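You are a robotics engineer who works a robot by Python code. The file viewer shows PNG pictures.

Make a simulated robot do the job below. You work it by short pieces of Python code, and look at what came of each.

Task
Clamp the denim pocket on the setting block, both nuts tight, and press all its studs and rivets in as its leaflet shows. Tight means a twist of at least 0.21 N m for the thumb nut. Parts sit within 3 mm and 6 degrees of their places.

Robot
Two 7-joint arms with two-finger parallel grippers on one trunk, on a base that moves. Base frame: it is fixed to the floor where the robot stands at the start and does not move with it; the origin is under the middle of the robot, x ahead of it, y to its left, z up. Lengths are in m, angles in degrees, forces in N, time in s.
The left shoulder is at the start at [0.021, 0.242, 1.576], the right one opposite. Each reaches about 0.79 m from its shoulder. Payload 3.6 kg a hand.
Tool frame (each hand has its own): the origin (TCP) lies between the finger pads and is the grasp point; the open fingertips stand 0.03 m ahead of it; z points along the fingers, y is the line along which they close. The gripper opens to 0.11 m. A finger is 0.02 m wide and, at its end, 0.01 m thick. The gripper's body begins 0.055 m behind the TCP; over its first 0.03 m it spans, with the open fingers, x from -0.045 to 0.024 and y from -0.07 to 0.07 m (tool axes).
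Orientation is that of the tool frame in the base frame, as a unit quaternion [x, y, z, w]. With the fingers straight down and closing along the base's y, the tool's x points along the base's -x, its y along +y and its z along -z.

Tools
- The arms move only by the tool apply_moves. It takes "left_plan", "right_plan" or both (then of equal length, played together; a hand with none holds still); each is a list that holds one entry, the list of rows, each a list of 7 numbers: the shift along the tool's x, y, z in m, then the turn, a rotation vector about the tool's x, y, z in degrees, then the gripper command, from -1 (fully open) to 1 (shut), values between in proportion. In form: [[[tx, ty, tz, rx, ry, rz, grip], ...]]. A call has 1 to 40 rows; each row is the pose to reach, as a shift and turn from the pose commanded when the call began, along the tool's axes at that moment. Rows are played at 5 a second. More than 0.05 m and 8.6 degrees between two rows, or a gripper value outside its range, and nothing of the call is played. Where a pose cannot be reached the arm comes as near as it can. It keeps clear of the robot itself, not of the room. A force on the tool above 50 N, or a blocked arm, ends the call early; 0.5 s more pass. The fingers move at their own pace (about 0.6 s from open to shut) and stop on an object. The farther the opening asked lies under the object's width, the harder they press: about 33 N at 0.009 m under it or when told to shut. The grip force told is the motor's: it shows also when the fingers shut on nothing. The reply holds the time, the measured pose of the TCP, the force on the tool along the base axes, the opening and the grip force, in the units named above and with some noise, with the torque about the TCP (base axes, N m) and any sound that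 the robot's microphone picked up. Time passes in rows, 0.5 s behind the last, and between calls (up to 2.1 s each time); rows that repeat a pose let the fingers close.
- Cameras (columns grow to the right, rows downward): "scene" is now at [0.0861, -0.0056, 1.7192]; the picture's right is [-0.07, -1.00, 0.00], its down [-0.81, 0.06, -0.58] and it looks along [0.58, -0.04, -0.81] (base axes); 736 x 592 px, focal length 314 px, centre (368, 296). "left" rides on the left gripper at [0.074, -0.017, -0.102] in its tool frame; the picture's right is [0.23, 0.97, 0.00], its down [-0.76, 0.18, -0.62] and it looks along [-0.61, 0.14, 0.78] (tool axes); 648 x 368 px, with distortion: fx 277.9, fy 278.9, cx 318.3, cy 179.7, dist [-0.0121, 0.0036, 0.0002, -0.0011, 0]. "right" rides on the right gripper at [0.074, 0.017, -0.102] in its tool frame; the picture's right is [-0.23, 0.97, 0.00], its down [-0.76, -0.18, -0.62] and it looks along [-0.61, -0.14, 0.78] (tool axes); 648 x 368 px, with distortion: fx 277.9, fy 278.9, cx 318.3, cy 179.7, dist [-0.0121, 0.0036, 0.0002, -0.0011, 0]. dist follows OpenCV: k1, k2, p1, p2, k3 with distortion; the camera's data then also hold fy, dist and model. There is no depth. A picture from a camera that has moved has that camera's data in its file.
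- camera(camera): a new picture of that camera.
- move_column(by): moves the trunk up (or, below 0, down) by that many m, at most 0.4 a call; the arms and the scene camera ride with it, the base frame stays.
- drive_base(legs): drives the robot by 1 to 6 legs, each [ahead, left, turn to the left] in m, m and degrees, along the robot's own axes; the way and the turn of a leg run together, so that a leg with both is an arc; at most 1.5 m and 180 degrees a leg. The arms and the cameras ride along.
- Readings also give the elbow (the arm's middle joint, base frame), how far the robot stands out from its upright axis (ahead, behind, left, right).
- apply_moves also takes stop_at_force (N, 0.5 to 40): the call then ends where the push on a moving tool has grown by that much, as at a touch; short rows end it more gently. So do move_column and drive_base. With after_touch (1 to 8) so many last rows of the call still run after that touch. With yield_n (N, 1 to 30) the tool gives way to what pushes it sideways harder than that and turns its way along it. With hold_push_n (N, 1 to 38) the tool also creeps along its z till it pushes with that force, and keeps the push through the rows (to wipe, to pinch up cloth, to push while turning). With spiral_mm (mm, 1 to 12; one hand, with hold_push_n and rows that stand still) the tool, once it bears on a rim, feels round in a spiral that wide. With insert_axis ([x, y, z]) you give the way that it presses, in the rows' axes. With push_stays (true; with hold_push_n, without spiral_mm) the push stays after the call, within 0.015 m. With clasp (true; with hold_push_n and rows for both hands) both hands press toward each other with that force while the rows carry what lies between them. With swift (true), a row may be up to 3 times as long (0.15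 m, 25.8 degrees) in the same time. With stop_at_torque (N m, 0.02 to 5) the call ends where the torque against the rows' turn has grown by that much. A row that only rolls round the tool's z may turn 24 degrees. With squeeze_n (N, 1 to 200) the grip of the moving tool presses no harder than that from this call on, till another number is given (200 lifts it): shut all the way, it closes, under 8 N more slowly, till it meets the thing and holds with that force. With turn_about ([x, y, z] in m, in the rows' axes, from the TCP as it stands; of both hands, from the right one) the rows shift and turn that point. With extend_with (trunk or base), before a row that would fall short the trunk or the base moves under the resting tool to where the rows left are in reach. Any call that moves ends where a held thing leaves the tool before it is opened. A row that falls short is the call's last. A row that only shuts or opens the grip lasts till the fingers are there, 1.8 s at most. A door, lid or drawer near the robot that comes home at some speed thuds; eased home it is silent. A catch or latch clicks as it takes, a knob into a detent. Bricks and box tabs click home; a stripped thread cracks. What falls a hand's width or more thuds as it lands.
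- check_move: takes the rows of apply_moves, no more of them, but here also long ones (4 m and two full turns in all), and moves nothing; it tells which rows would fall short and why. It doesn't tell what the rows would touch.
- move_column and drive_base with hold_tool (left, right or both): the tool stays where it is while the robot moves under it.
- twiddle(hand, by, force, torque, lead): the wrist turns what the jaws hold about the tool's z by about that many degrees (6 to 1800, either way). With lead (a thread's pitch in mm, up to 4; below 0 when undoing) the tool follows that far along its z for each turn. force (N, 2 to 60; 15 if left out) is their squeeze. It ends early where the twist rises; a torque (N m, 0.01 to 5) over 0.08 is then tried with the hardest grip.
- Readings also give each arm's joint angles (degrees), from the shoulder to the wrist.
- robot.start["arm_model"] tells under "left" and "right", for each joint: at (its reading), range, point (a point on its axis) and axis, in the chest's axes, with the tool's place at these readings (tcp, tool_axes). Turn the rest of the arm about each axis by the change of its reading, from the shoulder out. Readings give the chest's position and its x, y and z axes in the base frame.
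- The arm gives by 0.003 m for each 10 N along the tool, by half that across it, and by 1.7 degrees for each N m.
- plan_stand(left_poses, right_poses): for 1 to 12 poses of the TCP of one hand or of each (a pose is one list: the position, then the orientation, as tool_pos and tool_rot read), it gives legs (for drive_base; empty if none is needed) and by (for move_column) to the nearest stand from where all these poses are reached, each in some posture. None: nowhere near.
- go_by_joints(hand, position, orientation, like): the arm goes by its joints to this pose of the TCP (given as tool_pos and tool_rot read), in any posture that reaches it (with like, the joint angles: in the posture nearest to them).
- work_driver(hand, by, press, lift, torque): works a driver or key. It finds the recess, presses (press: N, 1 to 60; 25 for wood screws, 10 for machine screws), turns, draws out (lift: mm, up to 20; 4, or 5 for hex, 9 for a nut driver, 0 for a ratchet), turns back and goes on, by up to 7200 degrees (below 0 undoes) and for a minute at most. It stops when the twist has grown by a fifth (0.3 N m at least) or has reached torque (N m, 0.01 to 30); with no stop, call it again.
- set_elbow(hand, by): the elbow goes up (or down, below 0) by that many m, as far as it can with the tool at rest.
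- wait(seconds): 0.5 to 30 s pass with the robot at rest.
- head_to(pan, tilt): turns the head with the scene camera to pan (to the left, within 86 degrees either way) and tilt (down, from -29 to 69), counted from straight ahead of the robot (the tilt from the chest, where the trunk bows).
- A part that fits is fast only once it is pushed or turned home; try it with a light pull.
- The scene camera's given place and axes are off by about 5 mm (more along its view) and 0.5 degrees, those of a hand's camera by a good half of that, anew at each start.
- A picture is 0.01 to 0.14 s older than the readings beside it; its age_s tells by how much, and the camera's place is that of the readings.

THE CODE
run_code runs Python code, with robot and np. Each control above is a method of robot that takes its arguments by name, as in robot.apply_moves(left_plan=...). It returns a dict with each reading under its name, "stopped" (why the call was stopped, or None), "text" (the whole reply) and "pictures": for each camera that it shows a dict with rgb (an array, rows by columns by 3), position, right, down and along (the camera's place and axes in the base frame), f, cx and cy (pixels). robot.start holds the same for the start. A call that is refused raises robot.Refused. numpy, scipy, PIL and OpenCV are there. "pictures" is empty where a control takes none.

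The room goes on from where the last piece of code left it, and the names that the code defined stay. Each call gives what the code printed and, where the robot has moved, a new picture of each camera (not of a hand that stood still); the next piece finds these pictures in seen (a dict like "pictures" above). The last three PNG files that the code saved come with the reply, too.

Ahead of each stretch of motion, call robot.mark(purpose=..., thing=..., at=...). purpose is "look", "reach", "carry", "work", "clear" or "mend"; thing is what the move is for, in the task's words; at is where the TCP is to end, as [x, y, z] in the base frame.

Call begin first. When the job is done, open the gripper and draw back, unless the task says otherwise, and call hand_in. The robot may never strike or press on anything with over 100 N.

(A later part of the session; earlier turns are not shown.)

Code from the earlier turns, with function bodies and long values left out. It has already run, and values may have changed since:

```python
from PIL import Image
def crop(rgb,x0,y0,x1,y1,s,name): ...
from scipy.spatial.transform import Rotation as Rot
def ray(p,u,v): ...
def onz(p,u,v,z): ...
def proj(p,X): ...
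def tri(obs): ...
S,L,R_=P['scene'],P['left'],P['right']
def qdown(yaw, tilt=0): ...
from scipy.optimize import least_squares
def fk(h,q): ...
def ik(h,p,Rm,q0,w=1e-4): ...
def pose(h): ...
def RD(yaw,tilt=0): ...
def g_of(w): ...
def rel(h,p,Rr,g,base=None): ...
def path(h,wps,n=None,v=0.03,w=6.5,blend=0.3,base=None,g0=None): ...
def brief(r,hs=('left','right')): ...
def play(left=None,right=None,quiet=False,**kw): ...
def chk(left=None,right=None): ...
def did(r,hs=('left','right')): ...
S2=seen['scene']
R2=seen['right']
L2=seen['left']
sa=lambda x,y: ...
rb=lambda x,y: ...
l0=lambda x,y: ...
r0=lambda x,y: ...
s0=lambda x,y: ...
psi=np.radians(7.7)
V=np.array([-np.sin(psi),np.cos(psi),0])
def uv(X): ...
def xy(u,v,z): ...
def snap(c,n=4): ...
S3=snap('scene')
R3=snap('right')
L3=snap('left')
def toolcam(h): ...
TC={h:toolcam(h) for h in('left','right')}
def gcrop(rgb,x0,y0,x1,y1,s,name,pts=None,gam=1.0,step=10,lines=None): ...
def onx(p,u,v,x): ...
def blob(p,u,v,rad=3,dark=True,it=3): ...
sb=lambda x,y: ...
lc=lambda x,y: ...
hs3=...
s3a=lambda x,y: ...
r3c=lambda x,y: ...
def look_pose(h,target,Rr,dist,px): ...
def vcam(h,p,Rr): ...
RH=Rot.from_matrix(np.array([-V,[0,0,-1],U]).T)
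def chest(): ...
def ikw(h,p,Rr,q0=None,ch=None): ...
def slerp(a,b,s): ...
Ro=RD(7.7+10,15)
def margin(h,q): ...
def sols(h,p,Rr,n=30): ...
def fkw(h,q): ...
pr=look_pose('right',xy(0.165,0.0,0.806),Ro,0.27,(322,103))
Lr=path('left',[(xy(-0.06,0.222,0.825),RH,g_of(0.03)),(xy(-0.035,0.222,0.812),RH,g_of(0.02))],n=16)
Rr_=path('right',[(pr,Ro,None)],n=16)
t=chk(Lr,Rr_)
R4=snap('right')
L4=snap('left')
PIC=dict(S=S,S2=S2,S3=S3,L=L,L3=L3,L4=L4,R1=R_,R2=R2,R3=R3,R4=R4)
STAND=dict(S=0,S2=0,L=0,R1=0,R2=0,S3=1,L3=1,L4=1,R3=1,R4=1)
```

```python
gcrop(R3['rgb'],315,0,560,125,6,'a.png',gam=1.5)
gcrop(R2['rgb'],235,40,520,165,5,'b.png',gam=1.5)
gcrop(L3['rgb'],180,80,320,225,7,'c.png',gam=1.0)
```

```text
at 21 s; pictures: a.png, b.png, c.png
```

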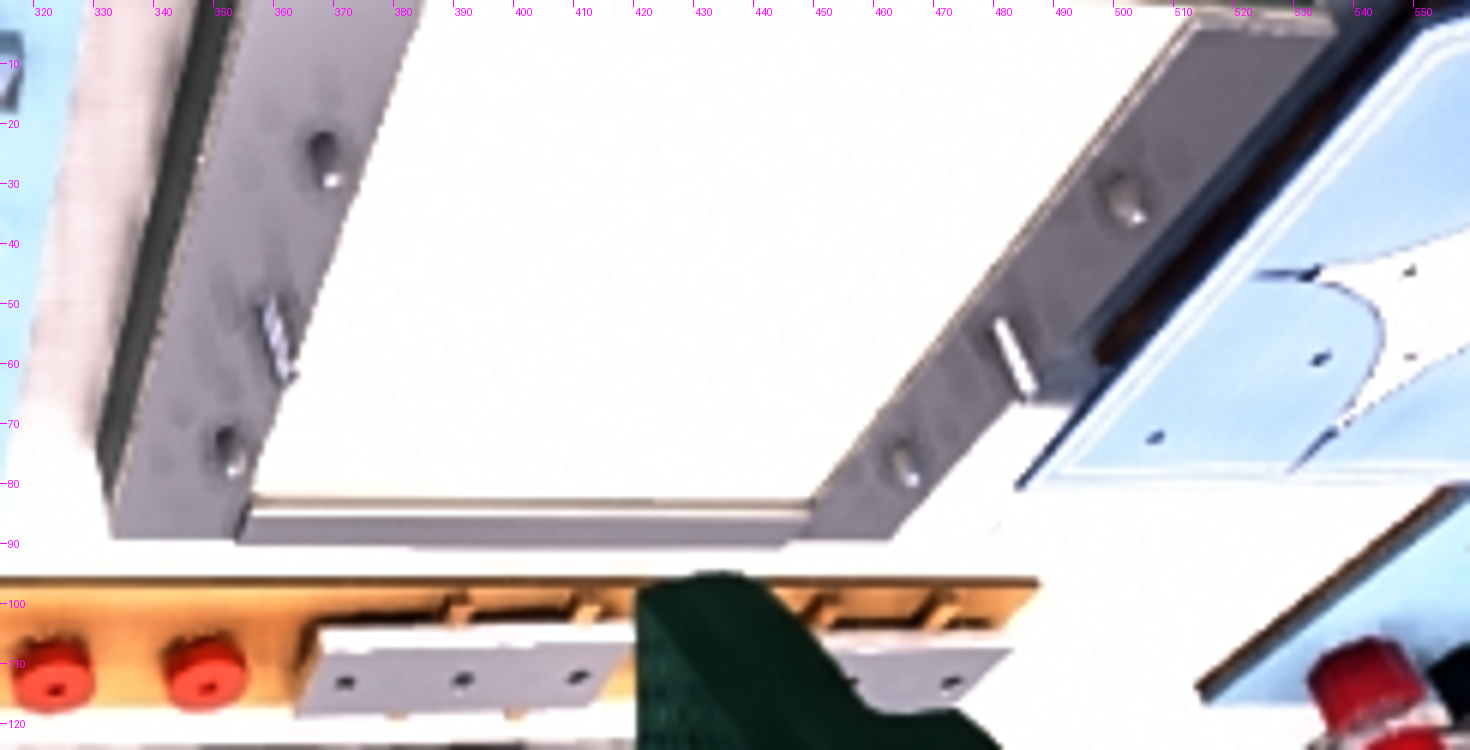

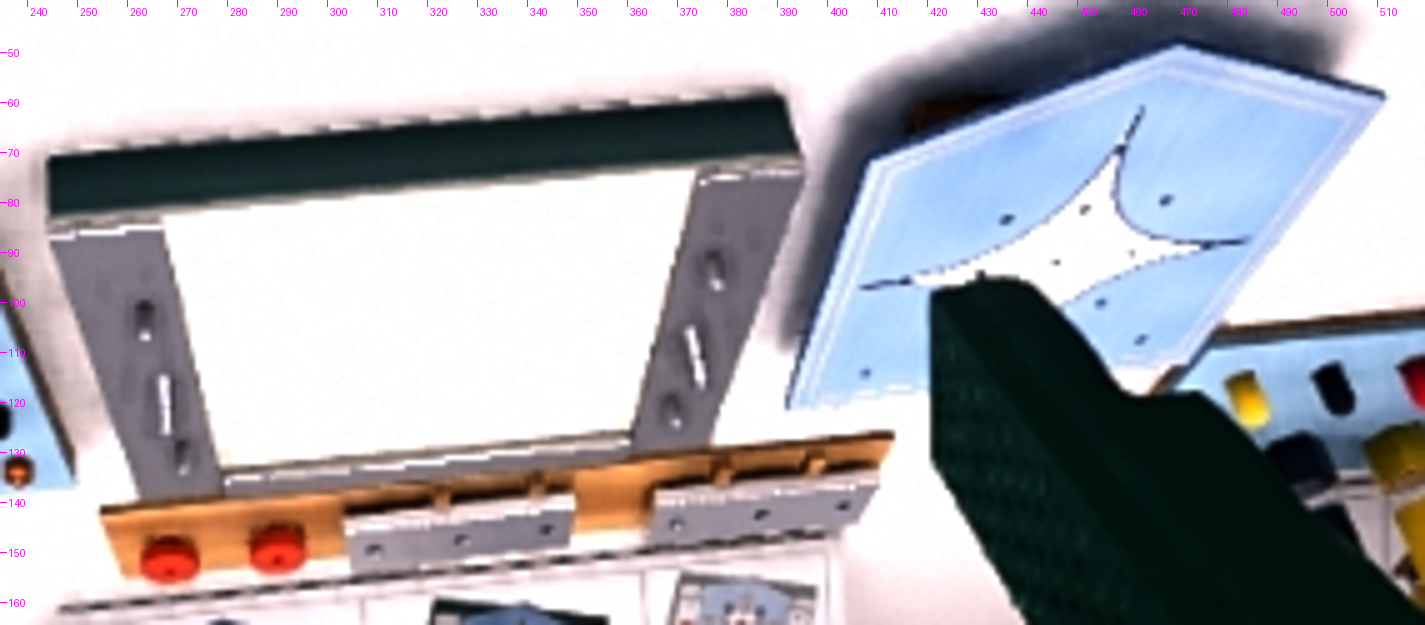

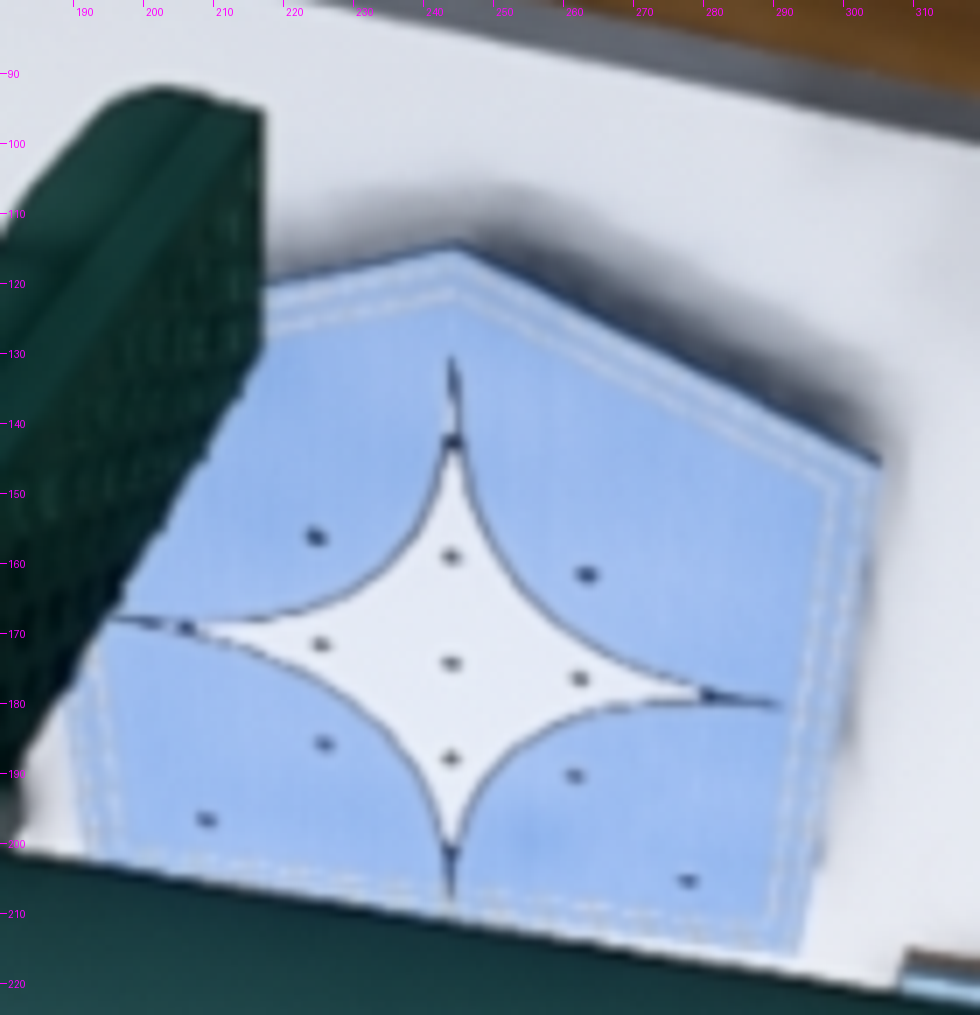

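```python
G=lambda x0,y0,s:(lambda X,Y:(x0+X/s-.5,y0+Y/s-.5))
HOLES=dict(C=(0,0),N=(1,0),S=(-1,0),W=(0,1),E=(0,-1),NW=(1,1),NE=(1,-1),SW=(-1,1),SE=(-1,-1),RL=(2,2),RR=(2,-2),NN=(2,0),SS=(-2,0),WW=(0,2),EE=(0,-2))
OBS=[]
def ob(pic,name,px,sig=0.5,refine=0):
    if refine:px=blob(PIC[pic],*px,refine)
    OBS.append((pic,name,np.array(px,float),sig))
for k in hs3:
    if k!='W':ob('S3','p.'+k,hs3[k],0.3)
g=G(180,80,7)
for k,c in dict(C=(451,663),N=(450,759),S=(451,556),W=(580,679),E=(321,644),NW=(575,776),NE=(324,744),SW=(587,574),SE=(316,537),RL=(688,881),RR=(206,820)).items():ob('L3','p.'+k,g(*c),0.2,2)
ob('L3','p.tip',g(454,249));ob('L3','p.NLc',g(880,467));ob('L3','p.FLc',g(798,955))
g=G(440,0,6)
for k,c in dict(C=(855,404),N=(737,569),S=(996,206),W=(1056,380),E=(655,427),NW=(922,547),NE=(555,589),SW=(1220,178),SE=(774,233),RL=(980,668),RR=(306,743)).items():ob('R4','p.'+k,g(*c),0.2,4)
ob('R4','p.FLc',g(1060,749))
g=G(315,0,6)
for k,c in dict(RR=(1156,437),NE=(1320,359),E=(1410,271)).items():ob('R3','p.'+k,g(*c),0.25,2)
ob('R3','p.FRc',g(1023,490));ob('R3','p.NRc',g(1428,27),1)
for k,c in {'n2':(56,690),'n1':(208,688),'b2.0':(345,682),'b2.1':(463,680),'b2.2':(579,677),'b1.2':(952,682)}.items():ob('R3',k,g(*c),0.35)
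for k,c in {'b.FRo':(111,538),'b.FLo':(889,539),'b.NLo':(1336,35),'b.NLi':(1199,28),'b.pNR':(322,150),'b.pFR':(226,441),'b.pNL':(1122,190),'b.pFL':(901,452),'b.tR':(285,378),'b.tL':(1029,398),'b.sR':(252,498),'b.sL':(811,499)}.items():ob('R3',k,g(*c),0.7)
g=G(235,40,5)
for k,c in dict(SE=(1007,219),S=(1085,209),SW=(1165,200),C=(1056,262),NW=(1101,303),RL=(1141,339),RR=(866,373)).items():ob('R2','p.'+k,g(*c),0.3,2)
for k,c in {'p.tip':(1180,47),'p.NLc':(1385,99),'p.NRc':(871,163),'p.FRc':(789,409),'b.NRo':(50,238),'b.NRi':(162,231),'b.NLi':(697,183),'b.NLo':(803,173),'b.botR':(48,157),'b.botL':(782,93)}.items():ob('R2',k,g(*c),0.7)
for k,c in {'b2.0':(374,550),'b2.1':(461,540),'b2.2':(546,529),'b1.0':(677,524),'b1.1':(761,514),'b1.2':(842,506),'n2':(170,571),'n1':(277,560)}.items():ob('R2',k,g(*c),0.4)
g=G(125,0,6)
for k,c in {'b.NRo':(78,181),'b.NRi':(374,152),'b.pNR':(405,455),'b.pFR':(605,888),'b.tR':(487,797),'b.sR':(714,962),'b.botR':(163,58)}.items():ob('R4',k,g(*c),0.6)
g=G(370,0,6)
for k,c in {'b.NLo':(688,15),'b.NLi':(385,39),'b.pNL':(398,340),'b.pFL':(261,803),'b.sL':(162,892),'b.FLo':(335,938)}.items():ob('R4',k,g(*c),0.6)
g=G(100,0,3.6)
for k,c in {'b2.0':(744,710),'b2.1':(850,701),'b2.2':(957,691),'b1.0':(1119,686),'b1.1':(1224,679),'n2':(498,731),'n1':(628,721)}.items():ob('R4',k,g(*c),0.3,2)
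g=G(305,208,9)
for k,c in {'b2.0':(647,101),'b2.1':(491,111),'b2.2':(338,125),'b1.0':(95,125),'n2':(1005,76),'n1':(818,88),'b.FLo':(103,326),'b.FRo':(1071,263),'b.NRo':(1214,773),'b.NLo':(94,850),'b.botL':(117,935),'b.botR':(1184,857),'b.pNL':(202,706),'b.pFL':(197,432),'b.pNR':(1075,645),'b.sL':(251,361),'b.sR':(943,320)}.items():ob('S3',k,g(*c),0.6)
g=G(205,205,4.5)
for k,c in {'p.tip':(246,541),'p.NLc':(41,495),'p.NRc':(452,449),'p.FRc':(443,209),'p.FLc':(84,244),'b1.2':(341,85),'b1.1':(420,81)}.items():ob('S3',k,g(*c),0.6)
g=G(270,30,4.5)
for k,c in dict(C=(270,947),N=(259,911),E=(324,938),S=(281,987),NW=(204,920),NE=(312,900),SW=(225,997),SE=(337,975),RL=(142,893),RR=(353,856)).items():ob('S2','p.'+k,g(*c),0.35,2)
for k,c in {'b.FLo':(438,790),'b.FRo':(848,732),'b1.1':(330,724),'b2.1':(575,693),'n1':(712,672),'n2':(793,662),'b.botL':(506,1037),'b.botR':(955,965)}.items():ob('S2',k,g(*c),0.7)
g=G(20,120,4)
for k,c in dict(C=(1124,333),N=(1123,371),S=(1124,295),W=(1176,336),E=(1073,334),SW=(1177,297),SE=(1070,294),NW=(1175,373),NE=(1073,370)).items():ob('L','p.'+k,g(*c),0.35,2)
g=G(270,0,5)
ob('L4','p.tip',g(254,487),1.0);ob('L4','p.tipb',g(279,492),1.0)
PAR=dict(pu=.14,pv=.228,pz=.81,pyaw=0.05,a=.028,pf=.08,pw=.086,pw2=.086,pn=.06,pt=.095,pth=.003,bu=.16,bv=0,bz=.805,byaw=0,bn=.085,bf=.085,wo=.118,wi=.086,pd=.045,pV=.097,bh=.025,su=.07,sd=.003,bH=.027)
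for k,x in {'n1':(.315,-.06),'n2':(.315,-.11),'b2.0':(.315,-.025),'b2.1':(.315,.02),'b2.2':(.315,.065),'b1.0':(.315,.12),'b1.1':(.315,.165),'b1.2':(.315,.21)}.items():
    PAR[k+'u'],PAR[k+'v'],PAR[k+'z']=x[0],x[1],0.805
PRI={}
for c,(st,sr) in dict(scene=(.005,.5),left=(.003,.3),right=(.003,.3)).items():
    for i in range(3):PAR[f'{c}t{i}']=0.;PRI[f'{c}t{i}']=st;PAR[f'{c}r{i}']=0.;PRI[f'{c}r{i}']=np.radians(sr)
for k in PIC:
    for i in range(3):PAR[f'{k}_t{i}']=0.;PRI[f'{k}_t{i}']=.0004;PAR[f'{k}_r{i}']=0.;PRI[f'{k}_r{i}']=np.radians(.08)
for k,s in(('st0',.003),('st1',.003),('st2',.005)):PAR[k]=0.;PRI[k]=s
PAR.update(fw=0.,fz=0.,fy=0.);PRI.update(fw=.0005,fz=.0005,fy=.0005)
def loc(u,v,z,yaw,du,dv,dz=0):
    c,s=np.cos(yaw),np.sin(yaw);return xy(u+c*du-s*dv,v+s*du+c*dv,z+dz)
def point(n,x):
    if n.startswith('p.'):
        k=n[2:]
        d={'tip':(-x['pt'],0),'tipb':(-x['pt'],0,-x['pth']),'NLc':(-x['pn'],x['pw']),'NRc':(-x['pn'],-x['pw']),'FLc':(x['pf'],x['pw2']),'FRc':(x['pf'],-x['pw2'])}.get(k) or (HOLES[k][0]*x['a'],HOLES[k][1]*x['a'])
        return loc(x['pu'],x['pv'],x['pz'],x['pyaw'],*d)
    if n.startswith('b.'):
        k=n[2:];s=1 if 'L' in k else -1
        if k[0]=='p':d=(x['pd']*(1 if k[1]=='F' else -1),s*x['pV'])
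        elif k[0]=='t':d=(0,s*x['pV'],x['bh'])
        elif k[0]=='s':d=(x['su'],s*x['wi'],-x['sd'])
        elif k[0]=='b':d=(-x['bn'],s*x['wo'],-x['bH'])
        else:d=(x['bf'] if k[0]=='F' else -x['bn'],s*(x['wo'] if k[2]=='o' else x['wi']))
        return loc(x['bu'],x['bv'],x['bz'],x['byaw'],*d)
    return xy(x[n+'u'],x[n+'v'],x[n+'z'])
def corr(p,x=None,key=None):
    x=PAR if x is None else x;c=p['cam']
    t=np.array([x[f'{c}t{i}'] for i in range(3)]);w=np.array([x[f'{c}r{i}'] for i in range(3)])
    if key is not None and f'{key}_t0' in x:
        t=t+[x[f'{key}_t{i}'] for i in range(3)];w=w+[x[f'{key}_r{i}'] for i in range(3)]
    A=Rot.from_matrix(np.array([p['right'],p['down'],p['along']]).T).as_matrix();q=dict(p)
    q['position']=p['position']+A@t;B=A@Rot.from_rotvec(w).as_matrix()
    if key is not None and STAND.get(key)==0:
        Z=Rot.from_euler('z',x['st2']).as_matrix();B=Z@B;q['position']=Z@q['position']+[x['st0'],x['st1'],0]
    q['right'],q['down'],q['along']=B.T
    return q
# nominal camera in tool frame
def nomcam(h):
    s=1 if h=='right' else -1
    q=dict(TC[h]);q['position']=np.array([0.0742,s*0.0172,-0.1024])
    al=np.array([-0.6075,-s*0.1420,0.7815]);ri=np.array([-s*0.2276,0.9738,0]);al/=np.linalg.norm(al);ri-=al*(ri@al);ri/=np.linalg.norm(ri)
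    q['along'],q['right'],q['down']=al,ri,np.cross(al,ri);q['cam']=h
    return q
NC={h:nomcam(h) for h in('left','right')}
ga,gb,gl,g4=G(400,80,6),G(80,120,6),G(180,80,7),G(270,0,5)
FING=[('right',1,1,.1103,ga(129,108)),('right',-1,1,.1103,ga(129,313)),('right',1,-1,.1103,gb(817,135)),('right',-1,-1,.1103,gb(905,300)),
('left',1,-1,.1101,gl(264,108)),('left',-1,-1,.1101,gl(264,347)),('left',1,1,.1101,(427.5,141)),('left',-1,1,.1101,(413,168.5)),('left',1,-1,.0199,g4(190,575)),('left',1,1,.0199,g4(395,620)),('left',-1,1,.0199,g4(346,772))]
def solve(verbose=True):
    keys=list(PAR);x0=np.array([PAR[k] for k in keys])
    by={}
    for o in OBS:by.setdefault(o[0],[]).append(o)
    def f(v,show=False):
        x=dict(zip(keys,v));res=[];cache={}
        for k,os_ in by.items():
            c=corr(PIC[k],x,k)
            for o in os_:
                if o[1] not in cache:cache[o[1]]=point(o[1],x)
            e=np.atleast_2d(proj(c,[cache[o[1]] for o in os_]))-np.array([o[2] for o in os_])
            res.append((e/np.array([o[3] for o in os_])[:,None]).ravel())
            if show:print(k,'rms',np.sqrt((e**2).mean()).round(2),[(o[1],ee.round(1).tolist()) for o,ee in zip(os_,e) if np.abs(ee).max()>2.5*o[3]])
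        cc={h:corr(NC[h],x) for h in NC}
        for h,sx,sy,gap,px in FING:
            e=proj(cc[h],[sx*(.01+x['fw']),sy*(gap/2+x['fy']),.03+x['fz']])-px;res.append(e/0.6)
            if show:print('finger',h,sx,sy,gap,e.round(1))
        res.append(np.array([x[k]/s for k,s in PRI.items()]))
        return np.concatenate(res)
    s=least_squares(f,x0,loss='soft_l1',f_scale=2,x_scale=0.001,max_nfev=25)
    PAR.update(zip(keys,map(float,s.x)))
    cov=np.linalg.pinv(s.jac.T@s.jac);SD=dict(zip(keys,np.sqrt(np.diag(cov))))
    if verbose:
        f(s.x,True);print({k:f'{PAR[k]*1000:.1f}±{SD[k]*1000:.1f}' for k in keys if '_' not in k})
    return SD
SD=solve()
```

```text
S3 rms 0.25 []
L3 rms 0.12 []
R4 rms 0.18 []
R3 rms 0.33 []
R2 rms 0.26 []
S2 rms 0.44 [('p.E', [-1.3, -1.7])]
L rms 0.13 []
L4 rms 0.72 []
finger right 1 1 0.1103 [-0.2  0.9]
finger right -1 1 0.1103 [-0.  0.]
finger right 1 -1 0.1103 [ 0.2 -0.1]
finger right -1 -1 0.1103 [-0.1 -0.4]
finger left 1 -1 0.1101 [ 0.1 -0.1]
finger left -1 -1 0.1101 [-0.3  0.4]
finger left 1 1 0.1101 [ 0.  -0.1]
finger left -1 1 0.1101 [-0.8  0.3]
finger left 1 -1 0.0199 [ 0. -0.]
finger left 1 1 0.0199 [0.4 0. ]
finger left -1 1 0.0199 [-0.  0.]
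{'pu': '139.2±0.8', 'pv': '226.1±0.6', 'pz': '814.5±0.7', 'pyaw': '59.6±2.1', 'a': '27.9±0.1', 'pf': '76.9±0.5', 'pw': '84.5±0.5', 'pw2': '84.1±0.4', 'pn': '64.2±0.5', 'pt': '98.2±0.6', 'pth': '3.6±0.9', 'bu': '163.5±0.8', 'bv': '-3.4±0.5', 'bz': '814.7±0.8', 'byaw': '7.9±2.3', 'bn': '79.7±0.4', 'bf': '79.4±0.7', 'wo': '120.8±0.4', 'wi': '85.6±0.3', 'pd': '42.0±0.3', 'pV': '98.1±0.3', 'bh': '21.9±0.7', 'su': '65.5±1.1', 'sd': '2.5±1.0', 'bH': '32.7±0.7', 'n1u': '332.1±1.8', 'n1v': '-72.2±0.7', 'n1z': '800.8±1.3', 'n2u': '332.1±1.7', 'n2v': '-123.9±0.8', 'n2z': '801.1±1.3', 'b2.0u': '327.8±1.9', 'b2.0v': '-25.5±0.7', 'b2.0z': '802.1±1.4', 'b2.1u': '326.5±1.8', 'b2.1v': '16.3±0.8', 'b2.1z': '802.1±1.3', 'b2.2u': '325.2±2.1', 'b2.2v': '58.6±0.9', 'b2.2z': '801.9±1.5', 'b1.0u': '325.1±4.6', 'b1.0v': '121.6±1.8', 'b1.0z': '805.2±3.0', 'b1.1u': '327.9±2.7', 'b1.1v': '164.4±1.3', 'b1.1z': '803.0±1.8', 'b1.2u': '327.3±2.2', 'b1.2v': '205.3±1.6', 'b1.2z': '803.6±1.6', 'scenet0': '-5.0±2.1', 'scener0': '0.2±3.0', 'scenet1': '-4.5±2.0', 'scener1': '4.7±3.1', 'scenet2': '8.8±1.5', 'scener2': '2.5±2.3', 'leftt0': '-3.4±0.4', 'leftr0': '0.9±2.2', 'leftt1': '0.9±0.5', 'leftr1': '1.7±2.3', 'leftt2': '1.5±0.7', 'leftr2': '-2.1±2.0', 'rightt0': '0.6±0.3', 'rightr0': '2.9±1.7', 'rightt1': '1.0±0.4', 'rightr1': '0.9±1.8', 'rightt2': '-2.9±0.7', 'rightr2': '-1.7±1.5', 'st0': '-0.4±0.8', 'st1': '-0.6±1.3', 'st2': '-1.2±1.8', 'fw': '-0.3±0.1', 'fz': '0.2±0.5', 'fy': '1.1±0.2'}
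at 21 s; pictures: none, as the robot has not moved
```

```python
cL3=corr(L3,key='L3');g=G(180,80,7)
print('edge',[uv(onz(cL3,*g(*c),0.782)) for c in((420,37),(970,138))],[uv(onz(corr(S3,key='S3'),*G(205,205,4.5)(*c),0.782)) for c in((960,582),(1436,549))])
pk=lambda du,dv,dz=0:loc(PAR['pu'],PAR['pv'],PAR['pz'],PAR['pyaw'],du,dv,dz)
Rp=Rot.from_euler('z',PAR['pyaw'])*RH
tg=pk(-0.108,0,-0.0016);print(uv(tg))
robot.mark(purpose="reach",thing="denim pocket",at=tg.tolist())
rows=path('left',[(pk(-0.14,0,-0.0016),Rp,None),(tg,Rp,None)],n=8)
r=play(left=rows,stop_at_force=5)
print(uv(pose('left')[0]))
L5=snap('left');gcrop(L5['rgb'],260,60,420,240,5,'a.png',gam=0.8)
```

```text
edge [array([0.0161, 0.2052, 0.782 ]), array([0.0117, 0.3119, 0.782 ])] [array([ 0.0162, -0.075 ,  0.782 ]), array([ 0.0155, -0.2834,  0.782 ])]
[0.0314 0.2196 0.8129]
t 24.7 stopped: None
  left [0.5806, 0.0222, 0.8121] ypr [101.3   0.  -90.1] F [0.4, 0.6, -0.8] T [-0.01, -0.01, -0.02] gap 0.0199 0.0 q [29.1, 36.8, -78.4, 102.6, -40.6, -89.4, -135.1] el [0.2573, 0.2143, 0.9264]
  ! left joints allow a turn about the tool's z of: [100.0, -330.0]
[0.0323 0.2198 0.8121]
at 25 s; pictures: scene, left, a.png
```

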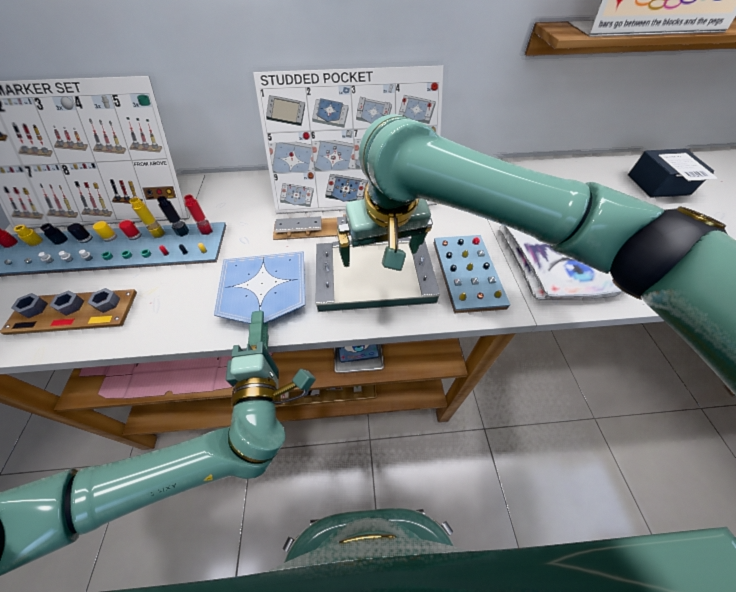

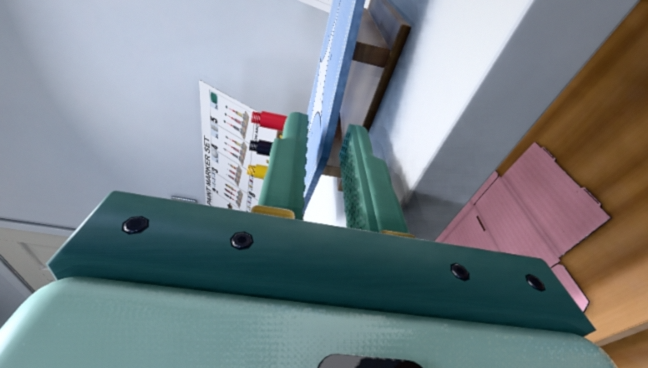

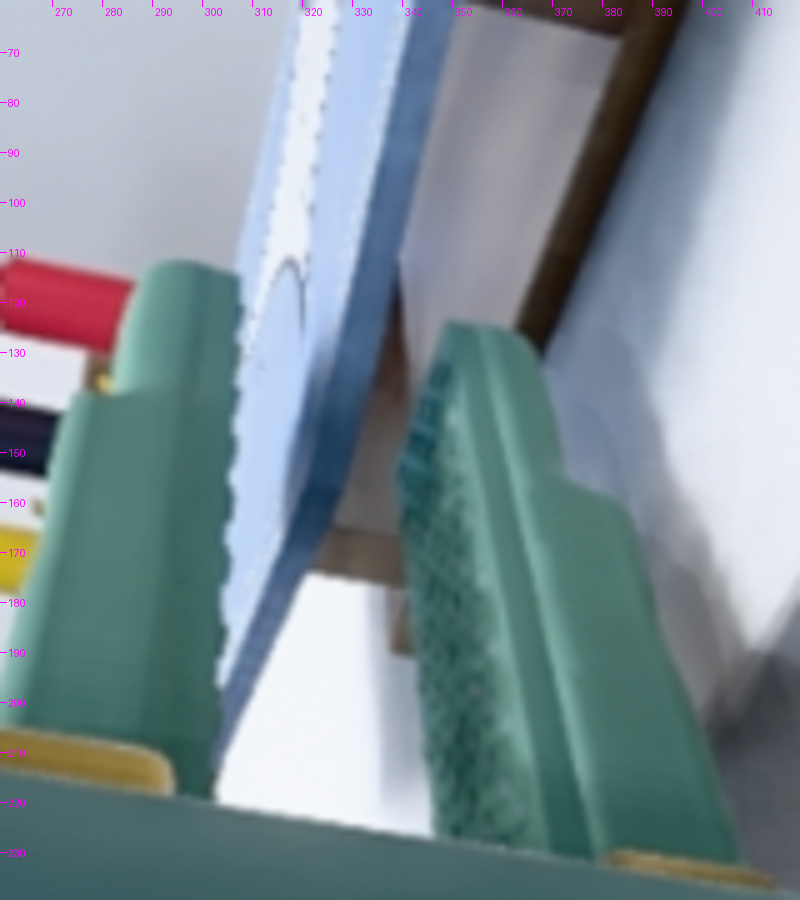

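```python
NCc={h:corr(NC[h]) for h in NC}
print(onx(NCc['left'],319.5,158,0),onx(NCc['left'],327,159,0))
robot.mark(purpose="reach",thing="denim pocket",at=tg.tolist())
r=play(left=[[0,0,0,0,0,0,g_of(0.008)],[0,0,0,0,0,0,1],[0,0,0,0,0,0,1],[0,0,0,0,0,0,1]])
pg,Rg=pose('left')
R5=snap('right');gcrop(R5['rgb'],440,0,648,150,5,'c.png',gam=1.3,pts=proj(corr(R5),[point('p.'+k,PAR) for k in HOLES]))
```

```text
[ 0.     -0.0025  0.0075] [0.     0.0012 0.0079]
t 25.8 stopped: None
  left [0.5803, 0.0223, 0.8121] ypr [101.3   0.  -90.1] F [-0.3, -0.4, -0.2] T [0.04, 0.0, 0.0] gap 0.003 33.2 q [29.1, 36.8, -78.4, 102.6, -40.5, -89.4, -135.2] el [0.2573, 0.2143, 0.9264]
  ! left joints allow a turn about the tool's z of: [100.0, -330.0]
at 26 s; pictures: scene, left, c.png
```

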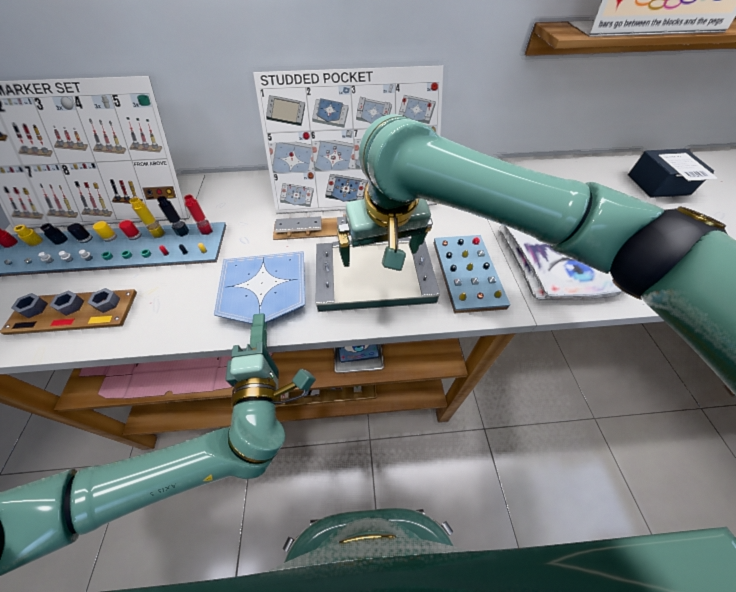

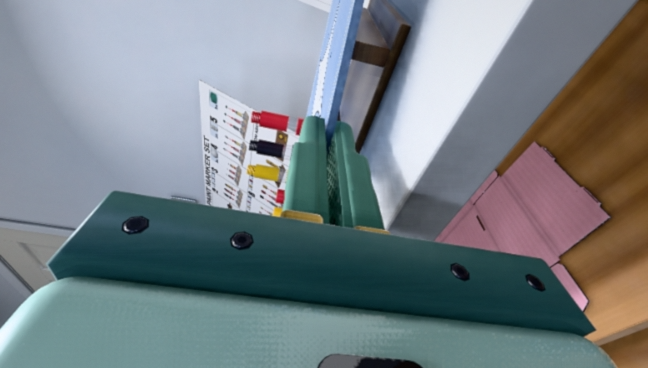

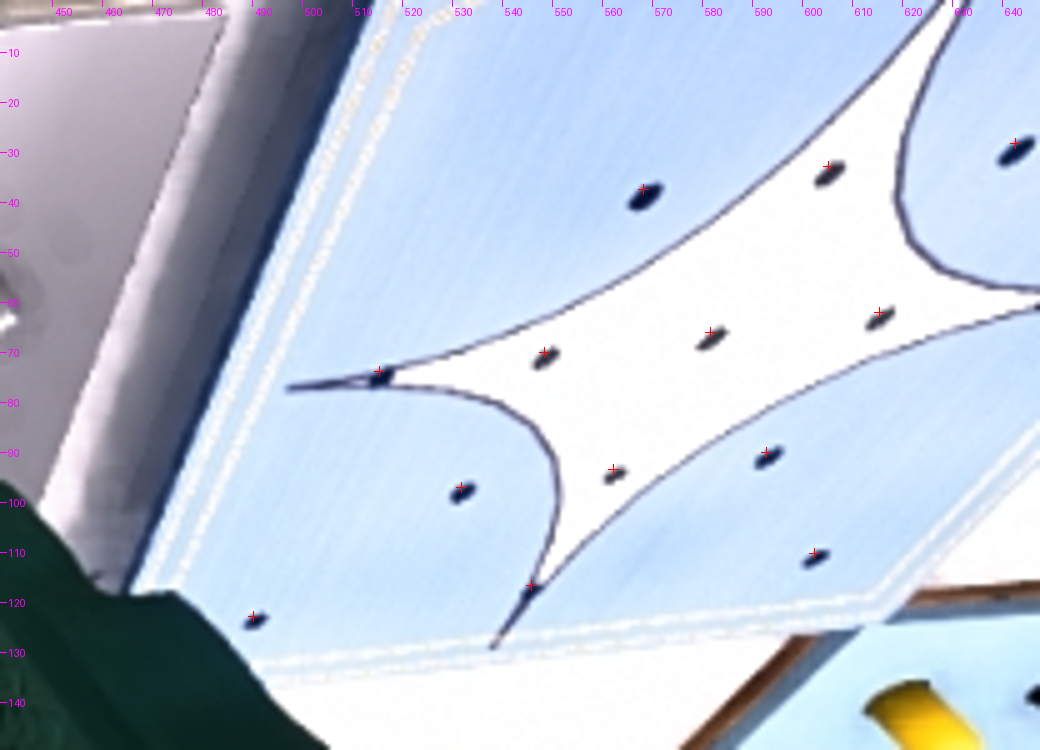

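```python
bk=lambda du,dv,dz=0:loc(PAR['bu'],PAR['bv'],PAR['bz'],PAR['byaw'],du,dv,dz)
off=Rg.inv().apply(pk(0,0)-pg)
Rb=Rot.from_euler('z',PAR['byaw']-PAR['pyaw'])*Rg
tcp_for=lambda du,dv,dz:bk(du,dv,dz)-Rb.apply(off)
goal=tcp_for(-0.0114-0.006,0,0.008)
robot.mark(purpose="carry",thing="denim pocket",at=tcp_for(-0.0114,0,0).tolist())
rows=path('left',[(pg+[0,0,0.047],None,None),(goal+[0,0,0.039],Rb,None),(goal,Rb,None)],v=0.02,blend=0.35)
print(len(rows),chk(left=rows))
r=play(left=rows)
print(uv(pose('left')[0]),uv(goal))
R6=snap('right');gcrop(R6['rgb'],130,0,500,185,3.9,'b.png',gam=1.5,step=20)
```

```text
20 every row is in reach
t 30.3 stopped: None
  left [0.616, -0.1993, 0.8208] ypr [ 98.2  -0.1 -90.1] F [-0.1, -0.2, -0.9] T [-0.04, 0.06, 0.0] gap 0.003 32.9 q [33.8, 0.8, -82.4, 77.1, -38.8, -93.7, -142.4] el [0.3217, 0.0347, 0.8938]
  ! left joints allow a turn about the tool's z of: [90.0, -200.0]
[ 0.0378 -0.0044  0.8208] [ 0.0388 -0.0041  0.8203]
at 30 s; pictures: scene, left, b.png
```

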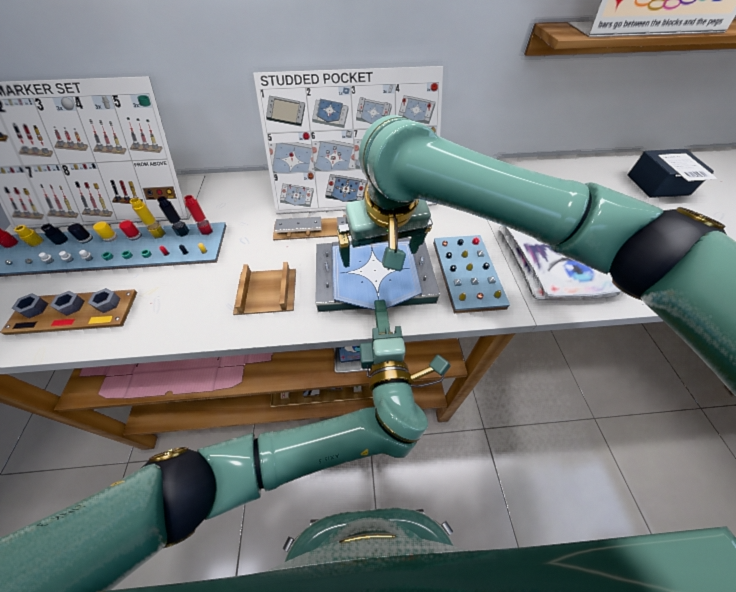

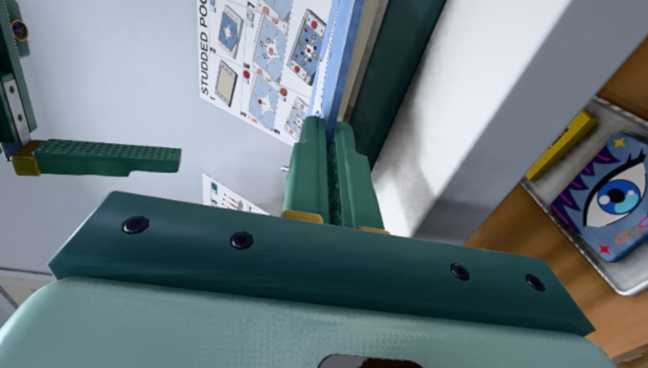

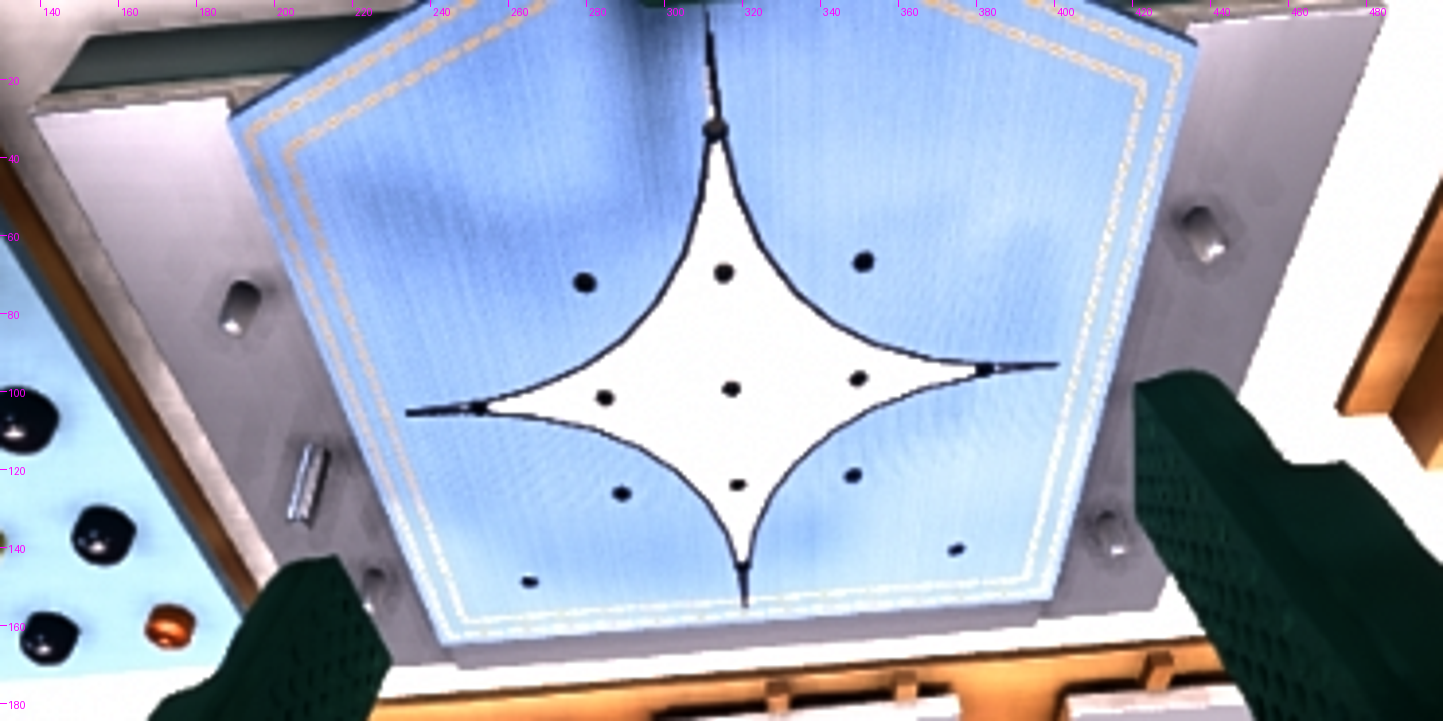

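```python
def fit_pocket(c,init,names,rad=4,free=6):
    # pose in block frame: du,dv,dz,yaw,pitch,roll
    def pts(x,ns):
        Rr=Rot.from_euler('ZYX',[x[3],x[4],x[5]])
        return np.array([bk(*(np.array(x[:3])+Rr.apply([HOLES[k][0]*PAR['a'],HOLES[k][1]*PAR['a'],0]))) for k in ns])
    x=np.array(init,float)
    px=np.array([blob(c,*q,rad) for q in proj(c,pts(x,names))])
    s=least_squares(lambda y:(proj(c,pts(np.r_[y,x[free:]],names))-px).ravel(),x[:free],x_scale=0.001)
    y=np.r_[s.x,x[free:]]
    print('du,dv,dz mm',(y[:3]*1000).round(2),'ypr',np.degrees(y[3:]).round(2),'rms',np.sqrt((s.fun**2).mean()).round(2))
    return y,px
IN=['C','N','S','W','E','NW','NE','SW','SE','RL','RR']
y,px=fit_pocket(corr(R6,key='R4'),[-0.018,0,0.008,0,0,0],IN)
y4,px=fit_pocket(corr(R6,key='R4'),[-0.018,0,0.008,0,0,0],IN,free=4)
c=corr(R6,key='R4');g=G(130,0,3.9)
for q in((232,119),(1196,47),(444,647),(1052,599)):
    X=onz(c,*g(*q),PAR['bz']+y[2]);print(Rot.from_euler('z',-psi-PAR['byaw']).apply(X-bk(0,0)))
L6=snap('left')
im=Image.fromarray(L6['rgb']).crop((190,0,380,150)).rotate(-90,expand=True);im.resize((150*7,190*7),Image.LANCZOS).save('a.png')
```

```text
du,dv,dz mm [-15.59   0.68   7.85] ypr [-0.11  0.23 -0.09] rms 0.06
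du,dv,dz mm [-15.38   0.68   7.54] ypr [-0.08  0.    0.  ] rms 0.08
[-0.0799 -0.0827  0.0079]
[-0.0794  0.0849  0.0079]
[ 0.063  -0.0839  0.0079]
[0.0621 0.0854 0.0079]
at 30 s; pictures: a.png
```

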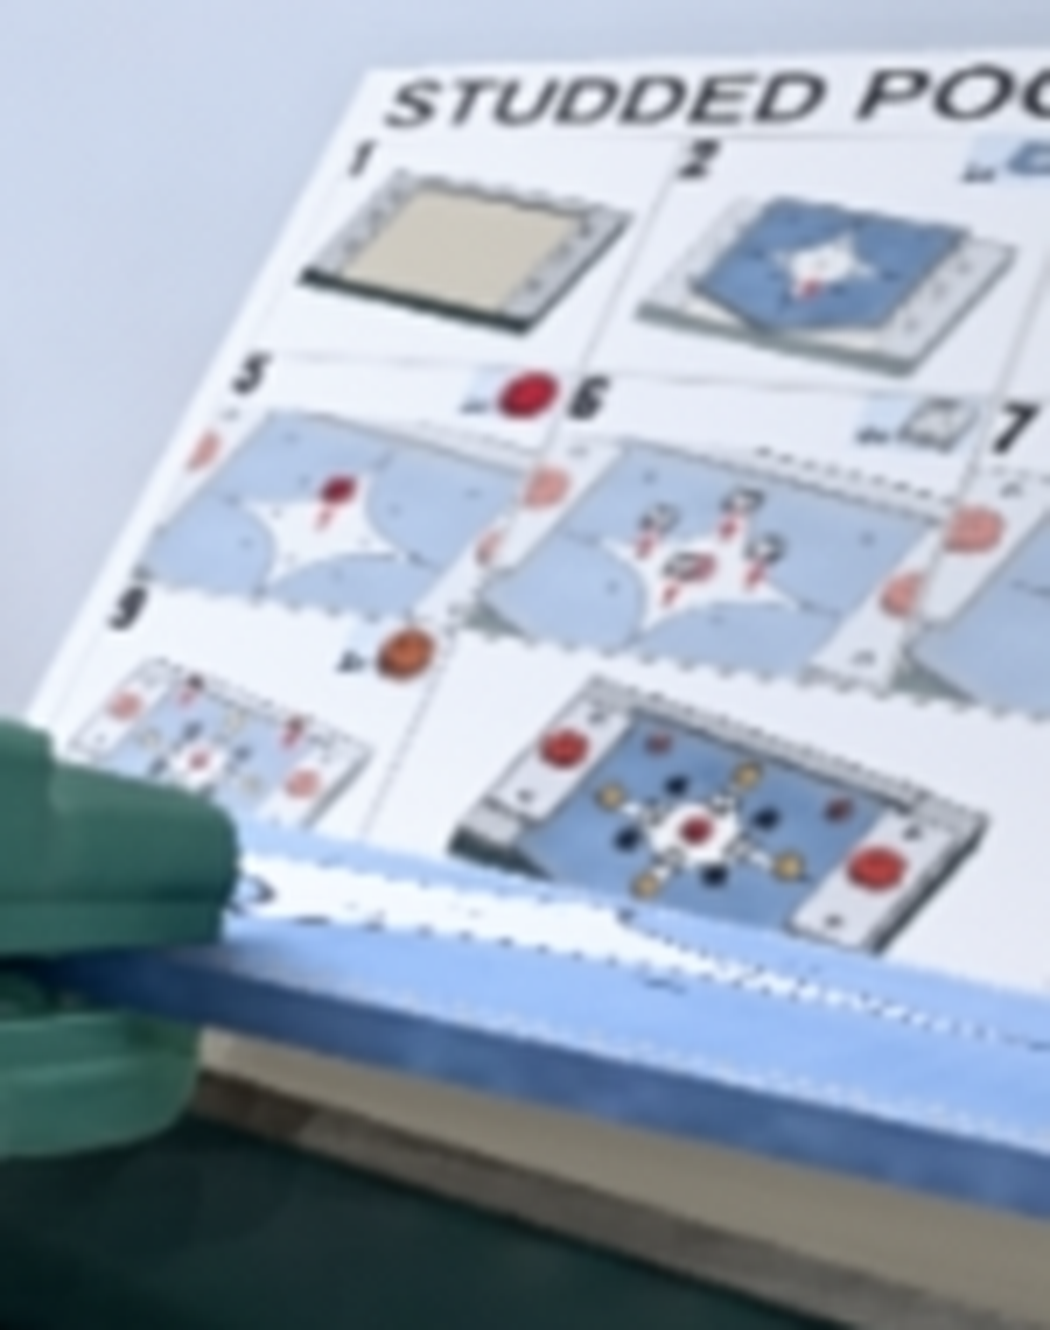

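```python
robot.mark(purpose="carry",thing="denim pocket",at=tcp_for(-0.0114,0,0).tolist())
p0,R0=pose('left')
rows=[rel('left',p0+V*(-0.0007)*min(1,k/2)+[0,0,-dz],R0,1) for k,dz in enumerate((0.002,0.004,0.0055,0.007,0.008,0.009,0.010,0.011),1)]
r=play(left=rows,stop_at_force=2.5)
print(uv(pose('left')[0]))
R7=snap('right');gcrop(R7['rgb'],130,0,500,185,3.9,'b.png',gam=1.5,step=20)
y,px=fit_pocket(corr(R7,key='R4'),[-0.0155,0,0.0005,0,0,0],IN)
```

```text
t 32.4 stopped: stopped in row 8 (left hand): the force on the tool changed by as much as was asked; the commanded pose now lies on the row's line, as far along as the tool got
  left [0.617, -0.1998, 0.8117] ypr [ 98.2  -0.1 -90.1] F [0.1, -0.5, -0.4] T [0.02, 0.04, -0.01] gap 0.003 33.3 q [33.6, 0.2, -82.7, 74.9, -39.5, -93.3, -141.0] el [0.3192, 0.0284, 0.8934]
  ! left joints allow a turn about the tool's z of: [90.0, -200.0]
  ! stopped in row 8 (left hand): the force on the tool changed by as much as was asked; the commanded pose now lies on the row's line, as far along as the tool got
[ 0.0387 -0.005   0.8117]
du,dv,dz mm [-15.69  -0.29   0.49] ypr [-0.16  0.5  -0.29] rms 0.09
at 32 s; pictures: scene, left, b.png
```

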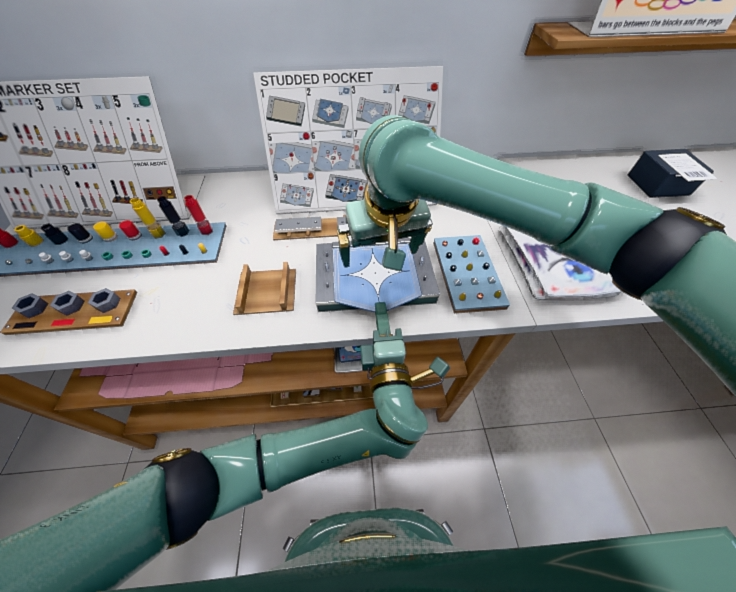

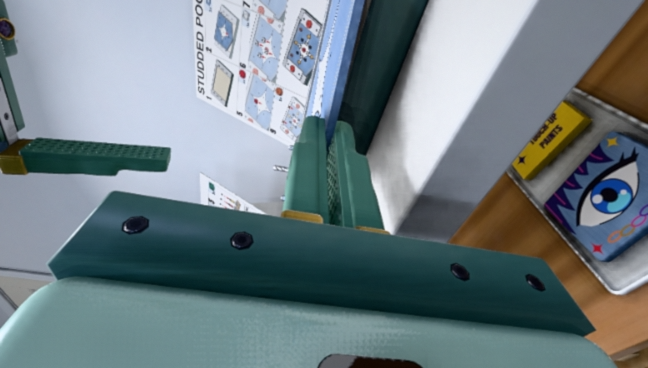

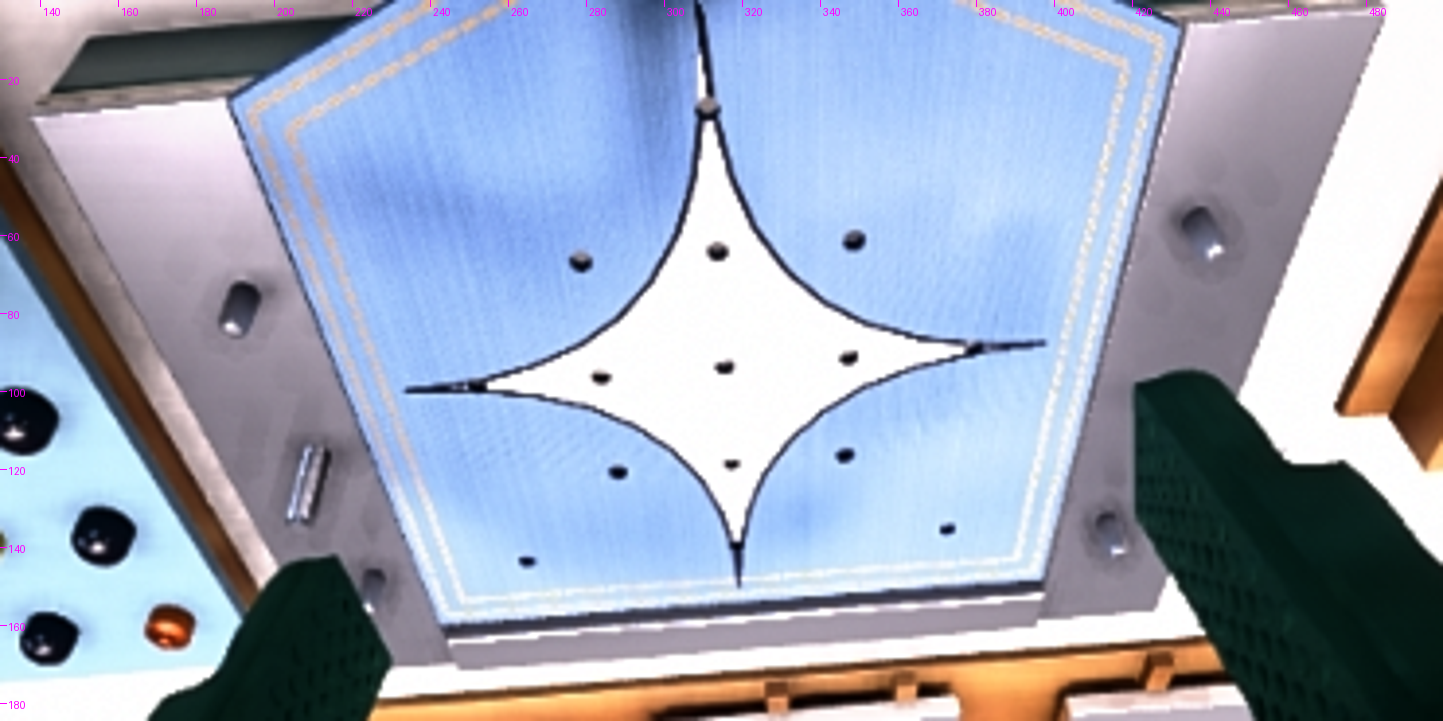

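```python
robot.mark(purpose="carry",thing="denim pocket",at=tcp_for(-0.0105,0,0).tolist())
rows=[[0,0,d,0,0,0,1] for d in (0.0015,0.003,0.004,0.005,0.006,0.007,0.008)]
r=play(left=rows,stop_at_force=3)
print(uv(pose('left')[0]))
R8=snap('right');gcrop(R8['rgb'],130,0,500,185,3.9,'b.png',gam=1.5,step=20)
du=-0.0157+uv(pose('left')[0])[0]-0.0387
y,px=fit_pocket(corr(R8,key='R4'),[du,0,0.0005,0,0,0],IN)
```

```text
t 33.5 stopped: stopped in row 3 (left hand): the force on the tool changed by as much as was asked; the commanded pose now lies on the row's line, as far along as the tool got
  left [0.6194, -0.1997, 0.8121] ypr [ 98.3   0.1 -90.3] F [1.2, -0.7, 1.3] T [0.03, -0.08, -0.05] gap 0.003 33.8 q [33.8, 0.0, -82.7, 74.3, -39.7, -93.1, -140.7] el [0.3202, 0.0269, 0.8943]
  ! left joints allow a turn about the tool's z of: [90.0, -200.0]
  ! stopped in row 3 (left hand): the force on the tool changed by as much as was asked; the commanded pose now lies on the row's line, as far along as the tool got
[ 0.0411 -0.0052  0.8121]
du,dv,dz mm [-13.59  -0.37   0.38] ypr [-0.15  0.25 -0.1 ] rms 0.08
at 33 s; pictures: scene, b.png
```

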